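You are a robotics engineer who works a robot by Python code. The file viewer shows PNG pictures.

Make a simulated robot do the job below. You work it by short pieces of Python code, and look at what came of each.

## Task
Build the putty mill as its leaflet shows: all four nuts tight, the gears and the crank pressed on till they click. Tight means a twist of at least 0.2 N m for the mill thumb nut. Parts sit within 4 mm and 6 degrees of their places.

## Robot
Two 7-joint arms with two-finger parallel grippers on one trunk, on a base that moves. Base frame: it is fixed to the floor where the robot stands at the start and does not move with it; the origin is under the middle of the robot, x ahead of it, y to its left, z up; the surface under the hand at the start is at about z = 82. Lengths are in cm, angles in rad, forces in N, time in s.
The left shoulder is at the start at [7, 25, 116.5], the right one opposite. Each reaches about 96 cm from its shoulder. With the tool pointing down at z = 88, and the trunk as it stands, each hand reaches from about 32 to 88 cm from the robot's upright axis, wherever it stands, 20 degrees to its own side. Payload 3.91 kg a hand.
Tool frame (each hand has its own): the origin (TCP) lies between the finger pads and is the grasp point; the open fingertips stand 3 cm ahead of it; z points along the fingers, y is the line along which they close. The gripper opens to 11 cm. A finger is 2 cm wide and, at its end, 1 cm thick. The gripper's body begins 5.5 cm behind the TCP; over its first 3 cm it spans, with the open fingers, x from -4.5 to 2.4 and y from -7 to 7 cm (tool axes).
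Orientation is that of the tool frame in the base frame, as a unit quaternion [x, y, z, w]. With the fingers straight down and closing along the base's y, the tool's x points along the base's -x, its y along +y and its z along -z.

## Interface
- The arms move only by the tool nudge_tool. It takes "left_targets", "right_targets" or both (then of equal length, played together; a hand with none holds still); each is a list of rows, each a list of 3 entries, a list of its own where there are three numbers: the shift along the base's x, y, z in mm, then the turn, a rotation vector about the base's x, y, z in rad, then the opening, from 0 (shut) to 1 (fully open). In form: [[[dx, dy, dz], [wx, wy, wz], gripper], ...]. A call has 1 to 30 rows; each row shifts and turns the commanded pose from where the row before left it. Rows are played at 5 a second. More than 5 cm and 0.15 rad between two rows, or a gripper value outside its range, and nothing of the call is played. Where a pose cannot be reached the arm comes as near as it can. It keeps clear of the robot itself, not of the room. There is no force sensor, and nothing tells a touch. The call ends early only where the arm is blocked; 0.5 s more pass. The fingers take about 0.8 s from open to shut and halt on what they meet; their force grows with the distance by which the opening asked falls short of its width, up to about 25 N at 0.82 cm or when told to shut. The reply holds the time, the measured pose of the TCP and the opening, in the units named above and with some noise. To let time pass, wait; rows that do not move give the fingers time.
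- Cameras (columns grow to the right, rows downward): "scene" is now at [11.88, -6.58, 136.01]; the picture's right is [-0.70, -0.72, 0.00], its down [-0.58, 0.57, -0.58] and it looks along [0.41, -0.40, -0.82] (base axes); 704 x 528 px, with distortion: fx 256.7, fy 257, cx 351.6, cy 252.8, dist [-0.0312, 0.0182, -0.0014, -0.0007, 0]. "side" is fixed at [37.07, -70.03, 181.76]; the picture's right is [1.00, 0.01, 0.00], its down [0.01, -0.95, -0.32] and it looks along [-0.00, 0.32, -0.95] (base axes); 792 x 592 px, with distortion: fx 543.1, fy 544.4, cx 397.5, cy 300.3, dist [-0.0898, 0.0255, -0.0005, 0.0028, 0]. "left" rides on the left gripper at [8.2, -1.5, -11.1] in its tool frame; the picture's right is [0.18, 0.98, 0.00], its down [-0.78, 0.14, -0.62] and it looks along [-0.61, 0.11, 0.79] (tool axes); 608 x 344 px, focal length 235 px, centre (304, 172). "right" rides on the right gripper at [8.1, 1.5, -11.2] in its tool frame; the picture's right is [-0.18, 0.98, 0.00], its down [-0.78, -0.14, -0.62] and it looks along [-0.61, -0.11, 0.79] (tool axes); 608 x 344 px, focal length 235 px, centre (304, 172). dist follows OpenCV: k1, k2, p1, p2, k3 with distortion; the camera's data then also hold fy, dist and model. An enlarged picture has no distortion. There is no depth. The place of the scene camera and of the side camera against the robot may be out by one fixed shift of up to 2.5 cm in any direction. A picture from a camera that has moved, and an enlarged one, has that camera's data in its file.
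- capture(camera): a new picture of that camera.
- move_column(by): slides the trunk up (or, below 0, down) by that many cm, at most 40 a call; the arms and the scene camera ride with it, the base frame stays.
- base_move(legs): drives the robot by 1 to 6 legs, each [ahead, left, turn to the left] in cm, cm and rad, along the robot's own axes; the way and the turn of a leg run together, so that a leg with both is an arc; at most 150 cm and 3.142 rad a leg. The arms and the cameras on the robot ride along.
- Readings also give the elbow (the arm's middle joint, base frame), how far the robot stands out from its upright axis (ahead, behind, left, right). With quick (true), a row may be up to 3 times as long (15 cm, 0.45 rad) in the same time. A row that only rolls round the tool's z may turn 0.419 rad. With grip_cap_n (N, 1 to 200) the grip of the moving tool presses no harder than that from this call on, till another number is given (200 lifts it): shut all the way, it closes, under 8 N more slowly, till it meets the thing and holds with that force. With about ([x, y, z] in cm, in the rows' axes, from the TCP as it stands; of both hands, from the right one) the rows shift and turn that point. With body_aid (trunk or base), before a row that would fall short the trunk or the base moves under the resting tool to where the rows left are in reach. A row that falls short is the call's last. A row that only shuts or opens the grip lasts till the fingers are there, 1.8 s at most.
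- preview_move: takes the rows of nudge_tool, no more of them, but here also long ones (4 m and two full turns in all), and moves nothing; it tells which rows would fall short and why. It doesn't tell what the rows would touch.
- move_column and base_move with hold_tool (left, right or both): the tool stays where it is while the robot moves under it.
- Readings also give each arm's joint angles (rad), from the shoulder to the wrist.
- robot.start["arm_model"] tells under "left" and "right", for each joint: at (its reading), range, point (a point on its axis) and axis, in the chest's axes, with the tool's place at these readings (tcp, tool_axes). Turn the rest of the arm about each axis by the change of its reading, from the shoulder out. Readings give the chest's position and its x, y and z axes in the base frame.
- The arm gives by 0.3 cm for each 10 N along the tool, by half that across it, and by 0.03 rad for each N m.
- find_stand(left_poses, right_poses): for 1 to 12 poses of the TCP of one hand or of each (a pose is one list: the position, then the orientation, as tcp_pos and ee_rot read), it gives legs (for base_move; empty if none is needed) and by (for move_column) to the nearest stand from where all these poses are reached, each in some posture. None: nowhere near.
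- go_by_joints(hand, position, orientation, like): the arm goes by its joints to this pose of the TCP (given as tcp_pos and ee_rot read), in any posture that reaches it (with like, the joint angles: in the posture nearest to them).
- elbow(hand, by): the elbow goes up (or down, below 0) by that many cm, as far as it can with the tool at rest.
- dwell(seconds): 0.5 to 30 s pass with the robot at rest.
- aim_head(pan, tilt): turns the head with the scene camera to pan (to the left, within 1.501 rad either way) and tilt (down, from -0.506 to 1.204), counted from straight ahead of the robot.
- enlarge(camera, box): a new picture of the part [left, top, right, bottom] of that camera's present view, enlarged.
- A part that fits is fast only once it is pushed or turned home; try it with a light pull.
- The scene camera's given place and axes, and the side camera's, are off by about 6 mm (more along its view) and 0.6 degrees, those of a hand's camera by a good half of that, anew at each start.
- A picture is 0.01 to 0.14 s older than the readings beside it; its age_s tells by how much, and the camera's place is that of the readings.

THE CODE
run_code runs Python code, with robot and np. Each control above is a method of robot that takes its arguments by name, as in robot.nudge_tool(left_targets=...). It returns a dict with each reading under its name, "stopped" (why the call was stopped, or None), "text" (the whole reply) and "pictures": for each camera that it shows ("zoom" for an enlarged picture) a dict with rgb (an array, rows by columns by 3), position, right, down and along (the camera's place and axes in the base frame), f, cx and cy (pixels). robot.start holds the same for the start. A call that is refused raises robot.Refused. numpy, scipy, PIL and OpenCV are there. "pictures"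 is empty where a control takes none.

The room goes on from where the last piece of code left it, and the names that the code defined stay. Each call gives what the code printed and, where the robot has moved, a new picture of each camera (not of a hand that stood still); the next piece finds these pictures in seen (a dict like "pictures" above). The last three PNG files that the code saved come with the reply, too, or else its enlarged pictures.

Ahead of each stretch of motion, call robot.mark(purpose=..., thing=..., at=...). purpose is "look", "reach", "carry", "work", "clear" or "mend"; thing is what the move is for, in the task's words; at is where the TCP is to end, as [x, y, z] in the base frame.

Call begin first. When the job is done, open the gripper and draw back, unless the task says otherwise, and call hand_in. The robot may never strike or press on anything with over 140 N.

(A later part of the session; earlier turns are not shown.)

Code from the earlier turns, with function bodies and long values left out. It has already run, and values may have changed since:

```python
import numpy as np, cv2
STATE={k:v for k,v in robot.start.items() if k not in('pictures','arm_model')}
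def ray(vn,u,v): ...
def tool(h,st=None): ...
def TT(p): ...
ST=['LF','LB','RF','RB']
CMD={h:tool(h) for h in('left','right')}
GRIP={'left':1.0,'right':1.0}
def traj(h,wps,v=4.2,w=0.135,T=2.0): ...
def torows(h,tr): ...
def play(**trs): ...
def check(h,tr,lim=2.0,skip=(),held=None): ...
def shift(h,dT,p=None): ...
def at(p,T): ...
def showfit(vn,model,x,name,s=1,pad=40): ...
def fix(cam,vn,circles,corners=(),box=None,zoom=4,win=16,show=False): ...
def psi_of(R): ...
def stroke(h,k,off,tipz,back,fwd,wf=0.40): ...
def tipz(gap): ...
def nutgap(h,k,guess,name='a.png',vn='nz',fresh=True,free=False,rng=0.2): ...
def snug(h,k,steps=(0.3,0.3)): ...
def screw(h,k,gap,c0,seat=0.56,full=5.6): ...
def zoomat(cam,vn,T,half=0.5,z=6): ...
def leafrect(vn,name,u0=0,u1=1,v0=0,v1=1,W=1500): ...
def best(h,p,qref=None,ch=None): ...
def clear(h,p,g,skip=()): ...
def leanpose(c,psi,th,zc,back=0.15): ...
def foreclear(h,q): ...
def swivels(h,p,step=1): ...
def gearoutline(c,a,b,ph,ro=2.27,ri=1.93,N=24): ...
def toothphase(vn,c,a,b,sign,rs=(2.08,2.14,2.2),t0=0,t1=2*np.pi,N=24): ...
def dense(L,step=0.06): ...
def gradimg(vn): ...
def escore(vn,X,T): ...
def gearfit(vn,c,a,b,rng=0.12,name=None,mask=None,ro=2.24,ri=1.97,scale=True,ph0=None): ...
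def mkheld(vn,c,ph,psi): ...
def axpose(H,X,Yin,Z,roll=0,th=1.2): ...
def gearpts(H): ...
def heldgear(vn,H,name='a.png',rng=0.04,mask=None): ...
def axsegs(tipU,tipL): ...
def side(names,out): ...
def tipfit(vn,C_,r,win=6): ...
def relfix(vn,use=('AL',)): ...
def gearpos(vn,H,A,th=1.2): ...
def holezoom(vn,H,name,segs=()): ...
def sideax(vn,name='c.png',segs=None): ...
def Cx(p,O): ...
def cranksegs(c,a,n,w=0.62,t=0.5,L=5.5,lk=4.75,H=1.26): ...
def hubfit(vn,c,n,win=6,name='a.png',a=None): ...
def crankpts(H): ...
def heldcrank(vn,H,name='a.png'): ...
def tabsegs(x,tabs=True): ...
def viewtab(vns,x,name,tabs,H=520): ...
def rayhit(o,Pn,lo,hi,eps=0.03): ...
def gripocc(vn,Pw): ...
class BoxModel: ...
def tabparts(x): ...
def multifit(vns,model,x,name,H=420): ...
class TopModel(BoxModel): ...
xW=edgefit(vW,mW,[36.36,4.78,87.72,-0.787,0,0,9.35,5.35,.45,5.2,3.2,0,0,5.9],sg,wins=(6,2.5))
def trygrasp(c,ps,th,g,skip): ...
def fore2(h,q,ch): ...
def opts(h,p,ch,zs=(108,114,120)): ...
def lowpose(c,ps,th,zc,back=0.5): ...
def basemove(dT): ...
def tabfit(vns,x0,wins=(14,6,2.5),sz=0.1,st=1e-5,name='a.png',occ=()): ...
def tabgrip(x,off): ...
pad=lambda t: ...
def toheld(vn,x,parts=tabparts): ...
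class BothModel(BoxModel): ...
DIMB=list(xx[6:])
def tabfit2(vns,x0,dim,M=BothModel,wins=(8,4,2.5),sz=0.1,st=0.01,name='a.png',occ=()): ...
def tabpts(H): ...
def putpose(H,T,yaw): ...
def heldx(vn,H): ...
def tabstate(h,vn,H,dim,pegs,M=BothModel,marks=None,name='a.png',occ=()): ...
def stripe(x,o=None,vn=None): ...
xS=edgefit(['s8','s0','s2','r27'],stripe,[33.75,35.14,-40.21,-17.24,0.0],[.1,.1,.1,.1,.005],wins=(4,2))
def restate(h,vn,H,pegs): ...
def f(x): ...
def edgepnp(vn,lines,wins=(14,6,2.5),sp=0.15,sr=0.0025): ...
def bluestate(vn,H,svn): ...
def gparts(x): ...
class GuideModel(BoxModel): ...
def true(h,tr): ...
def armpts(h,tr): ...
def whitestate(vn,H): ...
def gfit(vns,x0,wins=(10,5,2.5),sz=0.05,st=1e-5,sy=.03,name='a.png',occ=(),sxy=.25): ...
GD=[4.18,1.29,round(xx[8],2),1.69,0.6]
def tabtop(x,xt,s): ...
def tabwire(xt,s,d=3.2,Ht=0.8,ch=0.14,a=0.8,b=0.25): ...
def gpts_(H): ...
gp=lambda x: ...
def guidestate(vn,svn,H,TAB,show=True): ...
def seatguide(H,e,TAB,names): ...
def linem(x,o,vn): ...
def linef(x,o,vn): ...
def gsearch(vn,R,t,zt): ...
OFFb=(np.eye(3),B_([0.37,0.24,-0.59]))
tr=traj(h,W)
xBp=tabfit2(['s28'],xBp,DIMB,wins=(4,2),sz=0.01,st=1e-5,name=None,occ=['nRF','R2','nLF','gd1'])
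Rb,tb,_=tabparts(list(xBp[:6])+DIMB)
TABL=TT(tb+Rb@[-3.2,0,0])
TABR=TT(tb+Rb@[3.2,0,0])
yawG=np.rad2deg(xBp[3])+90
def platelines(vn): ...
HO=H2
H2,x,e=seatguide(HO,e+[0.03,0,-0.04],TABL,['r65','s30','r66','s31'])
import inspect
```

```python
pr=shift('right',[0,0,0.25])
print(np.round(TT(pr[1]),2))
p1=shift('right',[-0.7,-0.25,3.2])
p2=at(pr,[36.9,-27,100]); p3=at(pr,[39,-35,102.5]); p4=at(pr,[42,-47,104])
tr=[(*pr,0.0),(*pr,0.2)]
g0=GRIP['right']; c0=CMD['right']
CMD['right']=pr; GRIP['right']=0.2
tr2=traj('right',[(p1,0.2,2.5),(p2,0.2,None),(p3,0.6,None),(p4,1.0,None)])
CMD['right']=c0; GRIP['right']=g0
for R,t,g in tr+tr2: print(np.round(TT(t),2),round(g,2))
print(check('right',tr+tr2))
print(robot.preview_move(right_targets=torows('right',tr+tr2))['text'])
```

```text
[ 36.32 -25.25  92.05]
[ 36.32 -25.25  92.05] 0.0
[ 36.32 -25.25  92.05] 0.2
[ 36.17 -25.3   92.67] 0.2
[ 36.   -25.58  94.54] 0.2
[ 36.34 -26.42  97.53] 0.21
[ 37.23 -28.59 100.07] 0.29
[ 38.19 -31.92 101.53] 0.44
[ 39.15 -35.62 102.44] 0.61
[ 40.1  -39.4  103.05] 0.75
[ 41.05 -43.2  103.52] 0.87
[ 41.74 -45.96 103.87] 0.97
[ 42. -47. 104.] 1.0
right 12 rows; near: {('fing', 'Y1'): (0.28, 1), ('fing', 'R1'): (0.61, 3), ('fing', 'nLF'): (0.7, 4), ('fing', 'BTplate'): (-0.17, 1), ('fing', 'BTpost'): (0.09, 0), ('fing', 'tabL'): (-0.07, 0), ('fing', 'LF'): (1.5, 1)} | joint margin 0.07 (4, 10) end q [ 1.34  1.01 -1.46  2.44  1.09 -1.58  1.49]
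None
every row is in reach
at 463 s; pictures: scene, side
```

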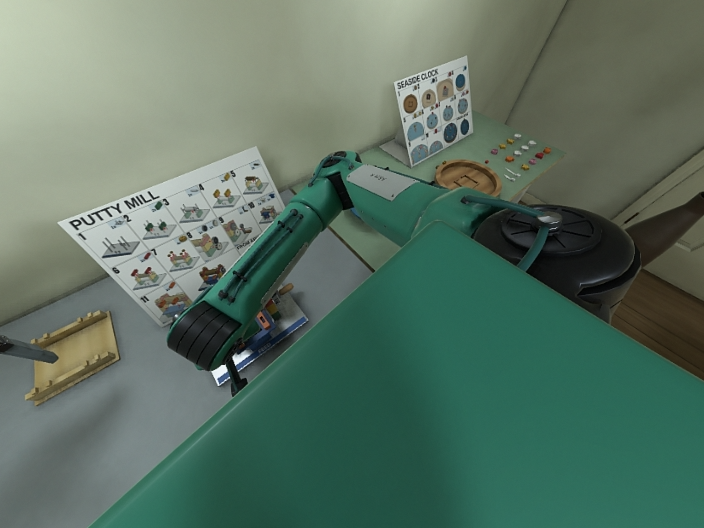

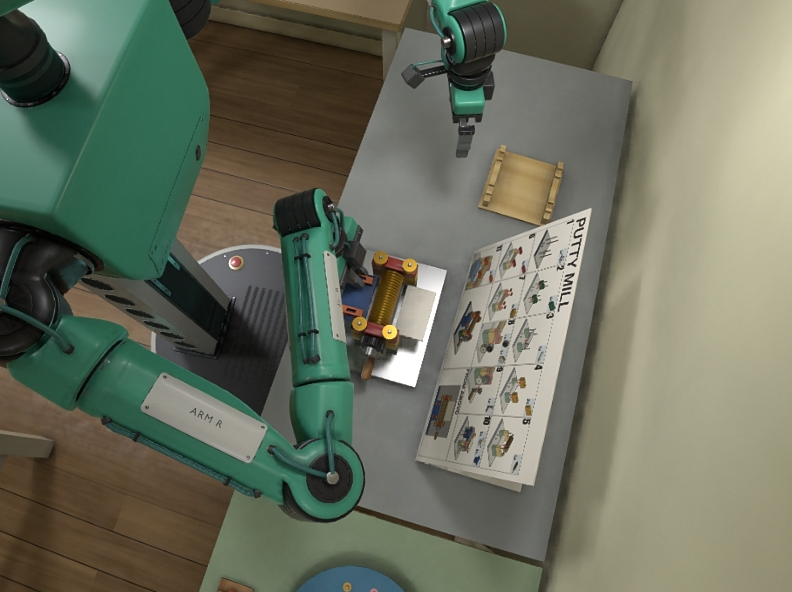

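```python
robot.mark(purpose='clear',thing='second orange guide',at=[float(x) for x in np.round(p4[1],1)])
play(right=[(*pr,0.0),(*pr,0.2)])
p4=at(pr,[43,-47,104])
tr2=traj('right',[(p1,0.2,2.5),(p2,0.2,None),(at(pr,[39.5,-35,102.5]),0.6,None),(p4,1.0,None)])
r=play(right=tr2)
print(r['stopped'])
```

```text
t 464.6 right tcpT [ 36.04 -25.67  92.72] err mm [-2.8  -4.17  6.69] mrad [-3.6  1.3 -4.6] w 2.2 q [ 1.18  0.3  -1.7   2.19  0.82 -1.73  1.96] chest z 125.6
t 467.5 right tcpT [ 42.71 -47.46 104.63] err mm [-2.9  -4.63  6.3 ] mrad [ 2.4 -3.9  0.4] w 11.01 q [ 1.4   1.01 -1.49  2.44  1.12 -1.57  1.49] chest z 125.61
None
at 468 s; pictures: scene, right, side
```

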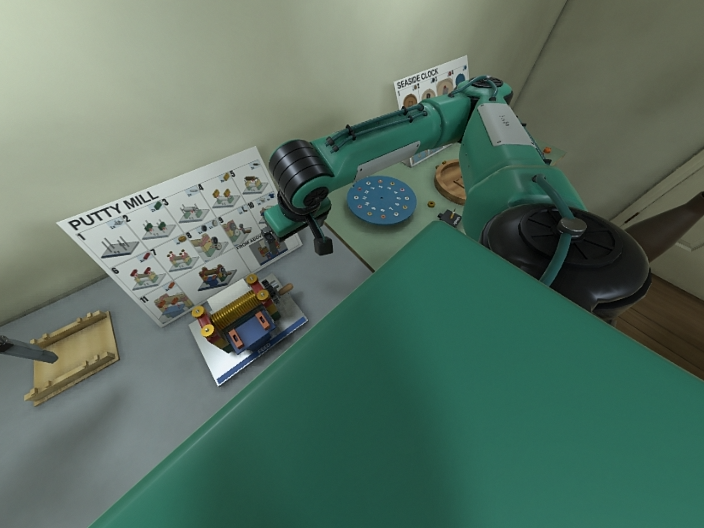

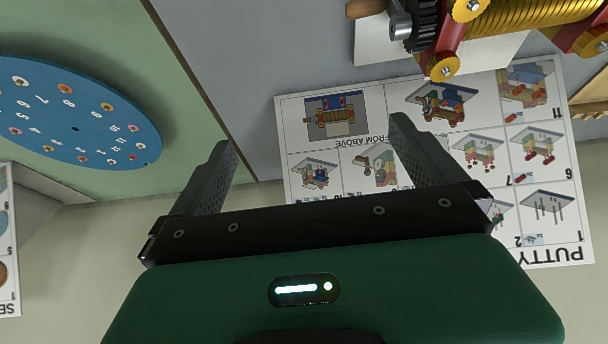

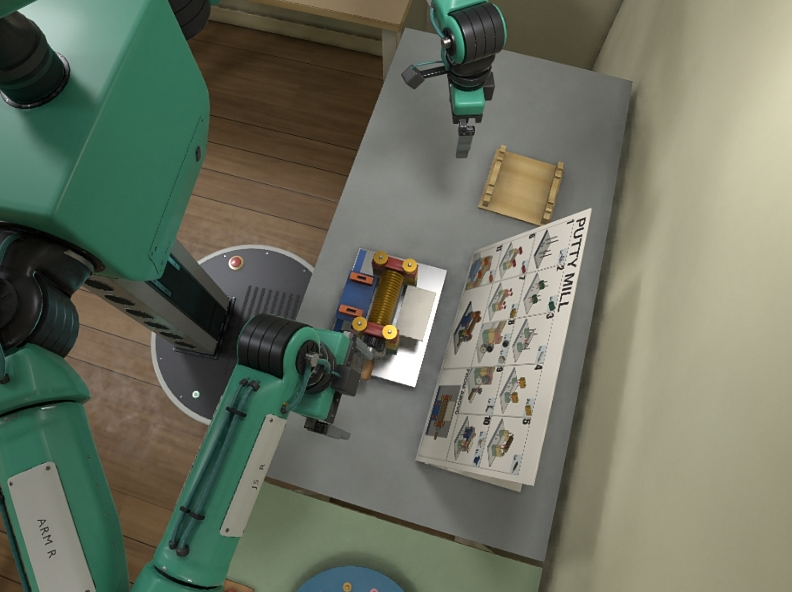

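```python
from PIL import Image
a=robot.enlarge(camera='side',box=[320,235,460,395])['pictures']['zoom']
b=robot.enlarge(camera='scene',box=[180,265,320,390])['pictures']['zoom']
c=robot.enlarge(camera='right',box=[290,50,570,150])['pictures']['zoom']
Image.fromarray(a['rgb']).save('fin_side.png'); Image.fromarray(b['rgb']).save('fin_scene.png'); Image.fromarray(c['rgb'][::-1,::-1]).save('fin_leaf.png')
print(a['rgb'].shape,b['rgb'].shape,c['rgb'].shape)
```

```text
(588, 792, 3) (525, 704, 3) (344, 608, 3)
at 468 s; pictures: fin_side.png, fin_scene.png, fin_leaf.png
```

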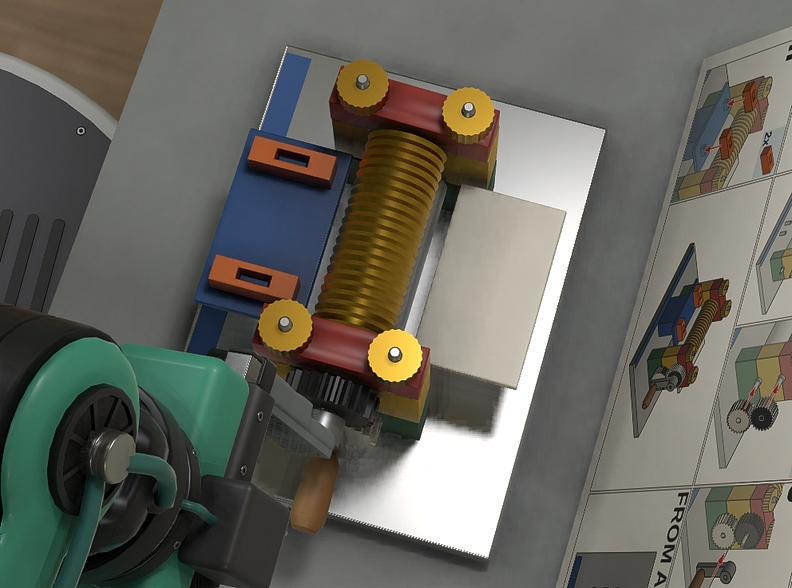

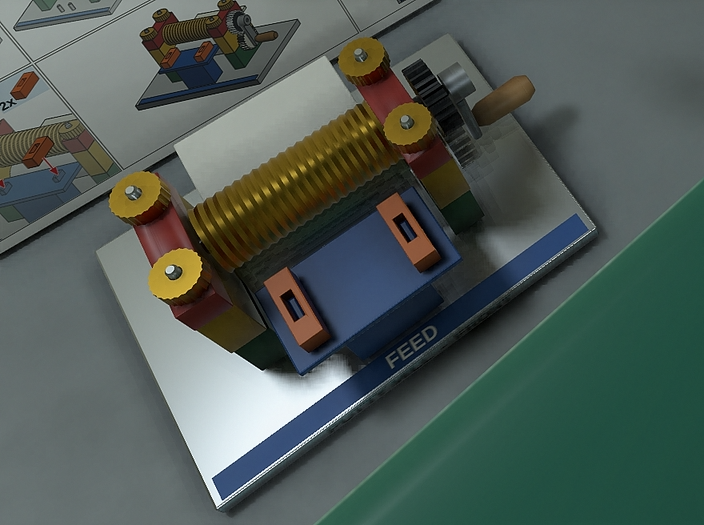

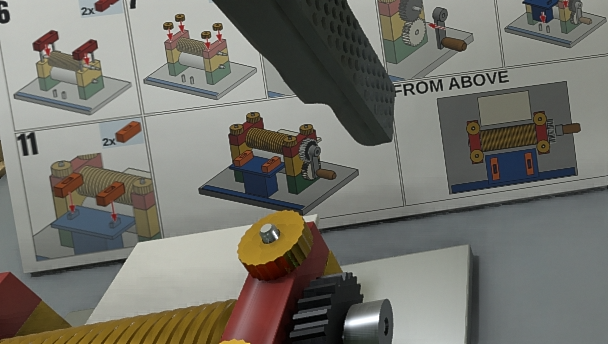

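```python
try:
    fix('side','s99',ST,['Sb','Sd'],box=[310,230,480,420],zoom=6,win=4)
except Exception as e: print('fix',repr(e))
for x0,nm in [([37.04,-25.60,None],'gL'),([37.13,-31.96,None],'gR')]:
    pass
print(GD)
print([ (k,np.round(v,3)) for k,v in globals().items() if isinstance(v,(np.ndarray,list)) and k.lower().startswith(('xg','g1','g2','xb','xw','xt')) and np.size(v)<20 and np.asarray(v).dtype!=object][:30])
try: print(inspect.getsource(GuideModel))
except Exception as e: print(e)
```

```text
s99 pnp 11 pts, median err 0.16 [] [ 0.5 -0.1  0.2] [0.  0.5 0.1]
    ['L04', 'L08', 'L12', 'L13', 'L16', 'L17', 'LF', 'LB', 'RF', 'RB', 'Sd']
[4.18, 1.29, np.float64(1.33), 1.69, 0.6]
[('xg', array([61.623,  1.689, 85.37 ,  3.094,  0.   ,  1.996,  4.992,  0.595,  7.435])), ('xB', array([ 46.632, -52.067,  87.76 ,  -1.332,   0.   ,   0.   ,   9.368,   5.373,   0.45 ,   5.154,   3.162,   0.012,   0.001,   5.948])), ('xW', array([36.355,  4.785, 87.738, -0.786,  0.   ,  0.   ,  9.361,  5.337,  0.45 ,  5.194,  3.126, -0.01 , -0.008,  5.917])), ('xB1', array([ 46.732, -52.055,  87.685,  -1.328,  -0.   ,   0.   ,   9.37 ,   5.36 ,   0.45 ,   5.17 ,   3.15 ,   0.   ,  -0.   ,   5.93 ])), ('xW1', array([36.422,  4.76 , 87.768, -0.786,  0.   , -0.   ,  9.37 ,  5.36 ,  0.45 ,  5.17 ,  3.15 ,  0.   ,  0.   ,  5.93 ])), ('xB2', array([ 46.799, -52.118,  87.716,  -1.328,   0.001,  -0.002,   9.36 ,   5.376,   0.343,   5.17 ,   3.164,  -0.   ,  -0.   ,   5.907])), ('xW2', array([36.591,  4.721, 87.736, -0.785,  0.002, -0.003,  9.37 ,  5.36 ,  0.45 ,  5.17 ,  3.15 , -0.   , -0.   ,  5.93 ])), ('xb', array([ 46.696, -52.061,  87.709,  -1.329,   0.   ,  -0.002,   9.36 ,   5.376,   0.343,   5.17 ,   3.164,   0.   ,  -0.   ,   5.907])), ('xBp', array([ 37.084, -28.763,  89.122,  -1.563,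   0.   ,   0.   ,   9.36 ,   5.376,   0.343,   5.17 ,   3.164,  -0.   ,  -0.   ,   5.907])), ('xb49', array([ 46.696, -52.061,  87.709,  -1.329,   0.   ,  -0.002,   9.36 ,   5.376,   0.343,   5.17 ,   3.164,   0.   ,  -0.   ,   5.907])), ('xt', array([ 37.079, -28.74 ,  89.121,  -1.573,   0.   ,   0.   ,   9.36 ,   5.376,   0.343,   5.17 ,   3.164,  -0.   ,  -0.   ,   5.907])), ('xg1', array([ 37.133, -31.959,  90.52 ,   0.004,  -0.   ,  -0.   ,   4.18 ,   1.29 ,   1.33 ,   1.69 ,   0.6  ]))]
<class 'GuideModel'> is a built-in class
at 468 s; pictures: t.png
```

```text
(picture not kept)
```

```python
gL=gfit(['s99'],[37.04,-25.60,90.52,0,0,0],name='a.png')
gR=gfit(['s99'],[37.13,-31.96,90.52,0,0,0],name='b.png')
xb_=tabfit2(['s99'],xBp,xBp[6:],sz=0.03,st=1e-4,name=None)
xw_=tabfit2(['s99'],[48.03,-28.72,89.14,-1.57,0,0],xBp[6:],sz=0.03,st=1e-4,name='c.png')
```

```text
edges 190 inl 0.97 med 0.23
['s99'] [ 37.093 -25.558  90.516] yaw 0.41 tilt [-0. -0.]
edges 174 inl 0.94 med 0.22
['s99'] [ 37.129 -31.95   90.515] yaw 0.31 tilt [-0. -0.]
edges 99 inl 0.98 med 0.07
['s99'] [ 37.081 -28.772  89.128] yaw -89.58 tilt [ 0. -0.]
edges 109 inl 0.82 med 0.23
['s99'] [ 47.986 -28.365  88.189] yaw -90.08 tilt [-0. -0.]
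at 468 s; pictures: a.png, b.png, c.png
```

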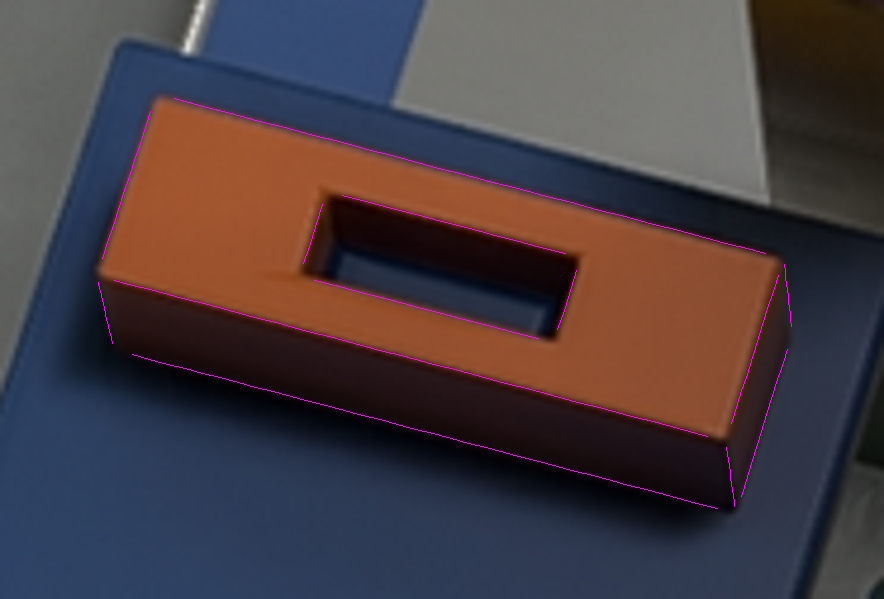

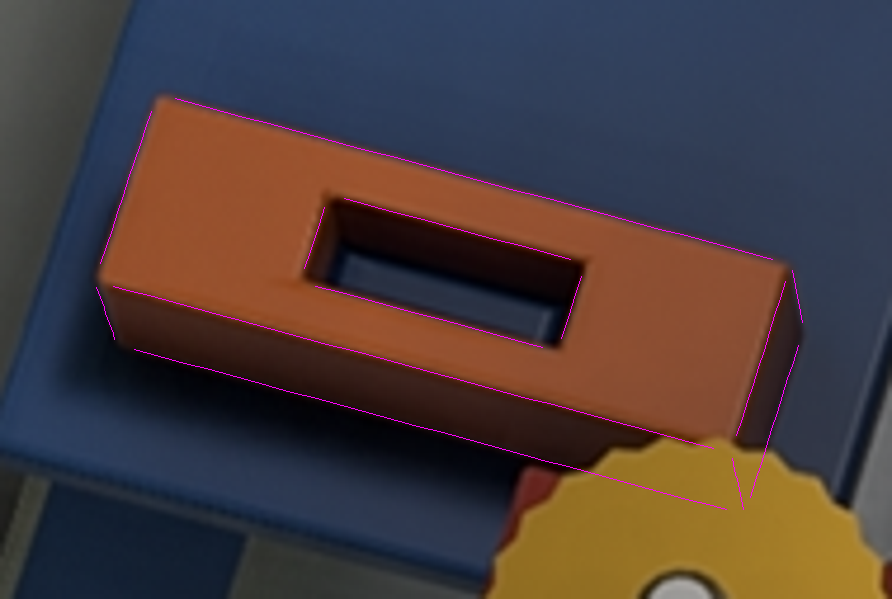

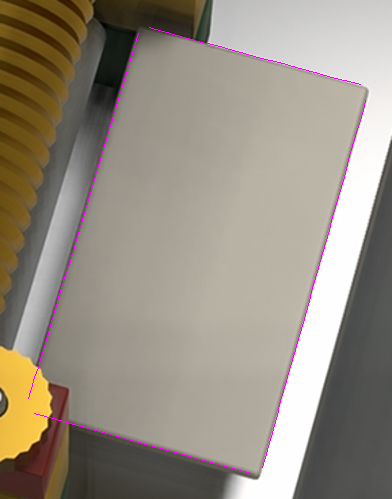

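```python
try:
    fix('scene','c99',ST,['Sb','Sd'],box=[170,255,330,400],zoom=6,win=12)
    xw_=tabfit2(['s99','c99'],[48.03,-28.72,89.14,-1.57,0,0],xW[6:],sz=0.1,st=0.01,name='c.png')
    gL=gfit(['s99','c99'],[37.04,-25.60,90.52,0,0,0],name='a.png',sz=0.3,st=0.03)
    gR=gfit(['s99','c99'],[37.13,-31.96,90.52,0,0,0],name='b.png',sz=0.3,st=0.03)
except Exception as e:
    import traceback; traceback.print_exc()
```

```text
c99 pnp 12 pts, median err 0.19 [] [-0.3 -0.4 -0.2] [-0.2  0.4 -0.2]
    ['L04', 'L08', 'L09', 'L12', 'L16', 'FEED', 'LF', 'LB', 'RF', 'RB', 'Sb', 'Sd']
edges 243 inl 0.67 med 0.59
['s99', 'c99'] [ 47.993 -28.669  89.034] yaw -90.55 tilt [-17.4 -48.7]
edges 380 inl 0.95 med 0.23
['s99', 'c99'] [ 37.108 -25.576  90.57 ] yaw 0.59 tilt [-3.1  6.9]
edges 367 inl 0.97 med 0.24
['s99', 'c99'] [ 37.144 -31.964  90.568] yaw 0.49 tilt [4.  4.2]
at 468 s; pictures: c.png, a.png, b.png
```

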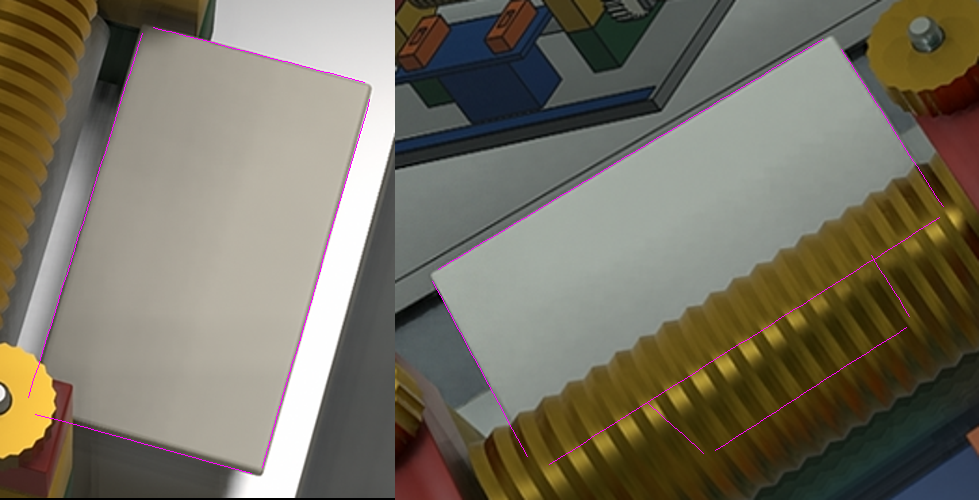

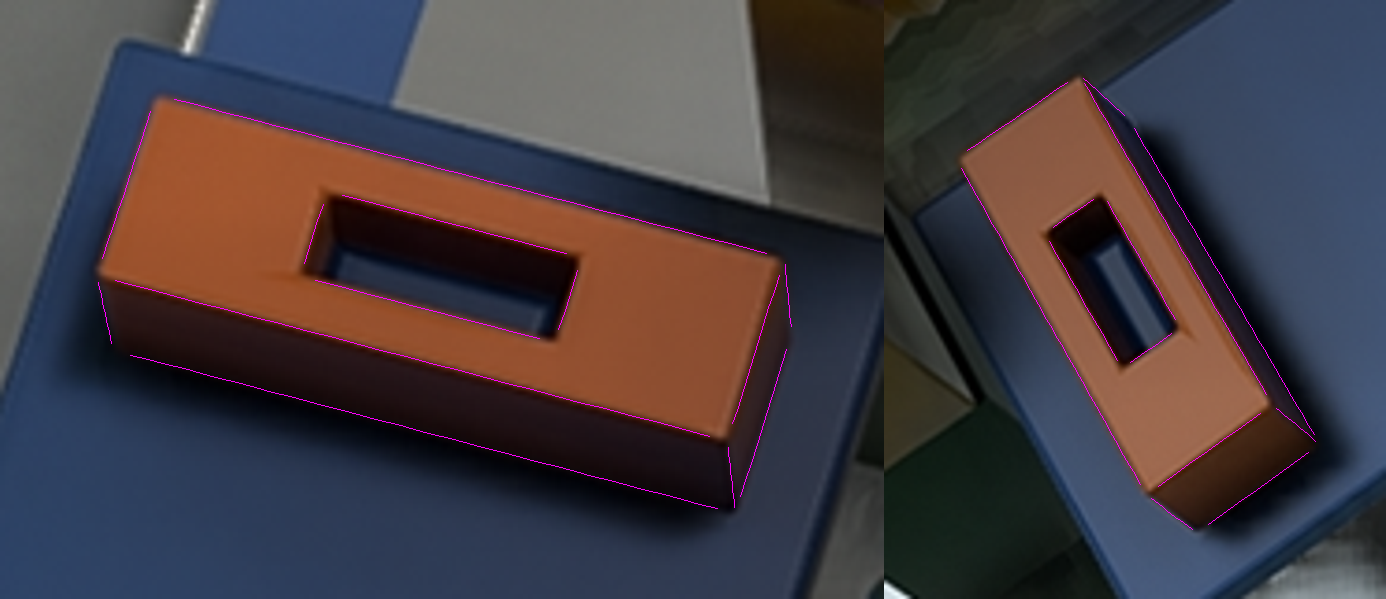

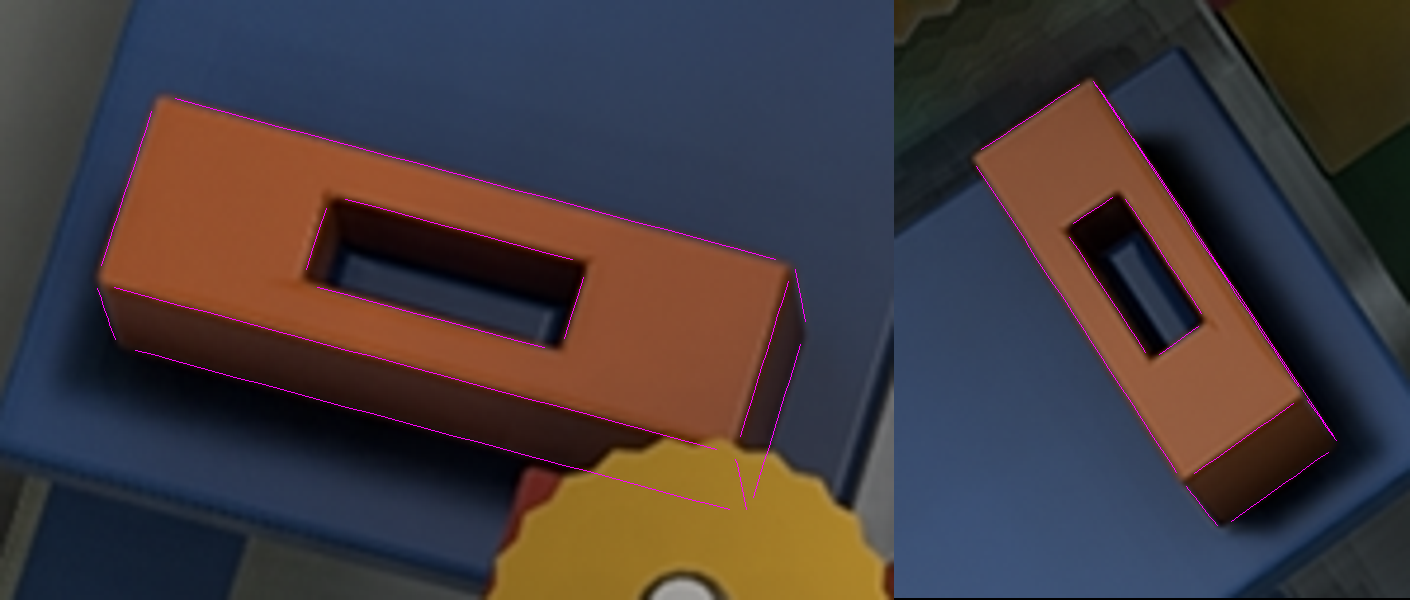

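```python
m=BothModel(tabparts,occ=())
x=np.array([48.03,-28.72,89.14,-np.pi/2,0,0]+list(xW[6:]))
multifit(['s99','c99'],m,x,'c.png',H=650)
print(STATE['left_gripper_width'],STATE['right_gripper_width'],np.round(TT(tool('left')[1]),1),np.round(TT(tool('right')[1]),1))
```

```text
11.0 11.01 [ 46.6   3.7 102.8] [ 42.7 -47.5 104.6]
at 468 s; pictures: c.png
```

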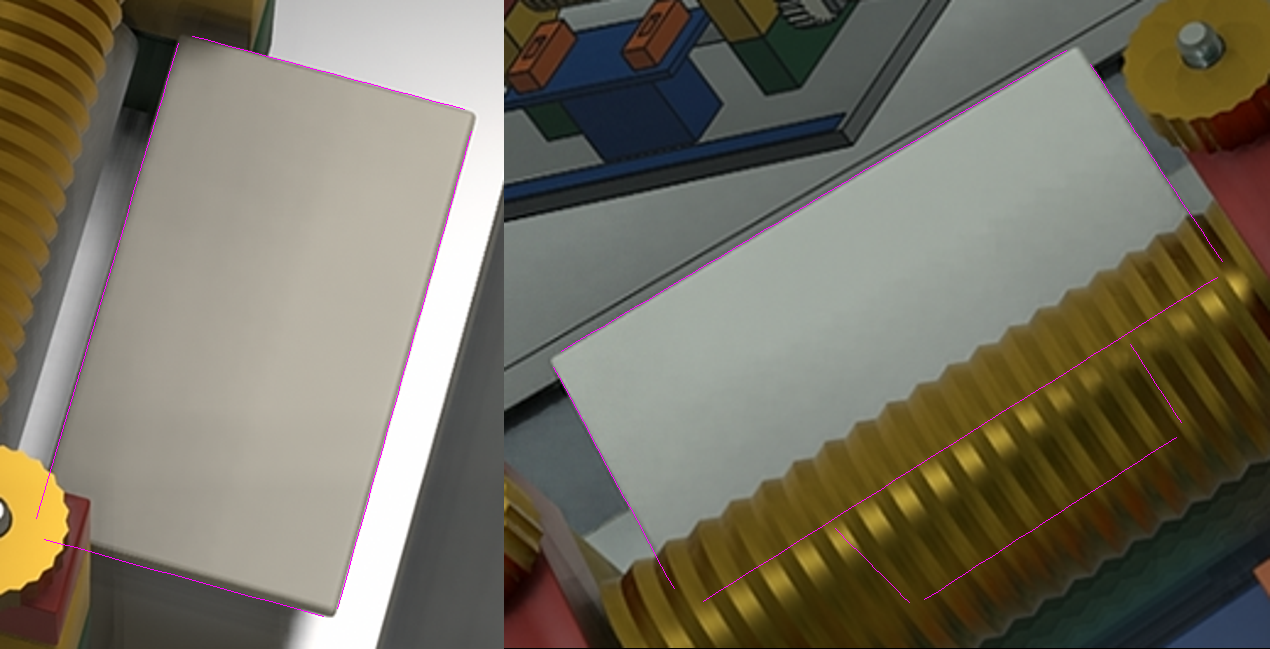

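Request:
hand_in()

```text
Handed in.
```

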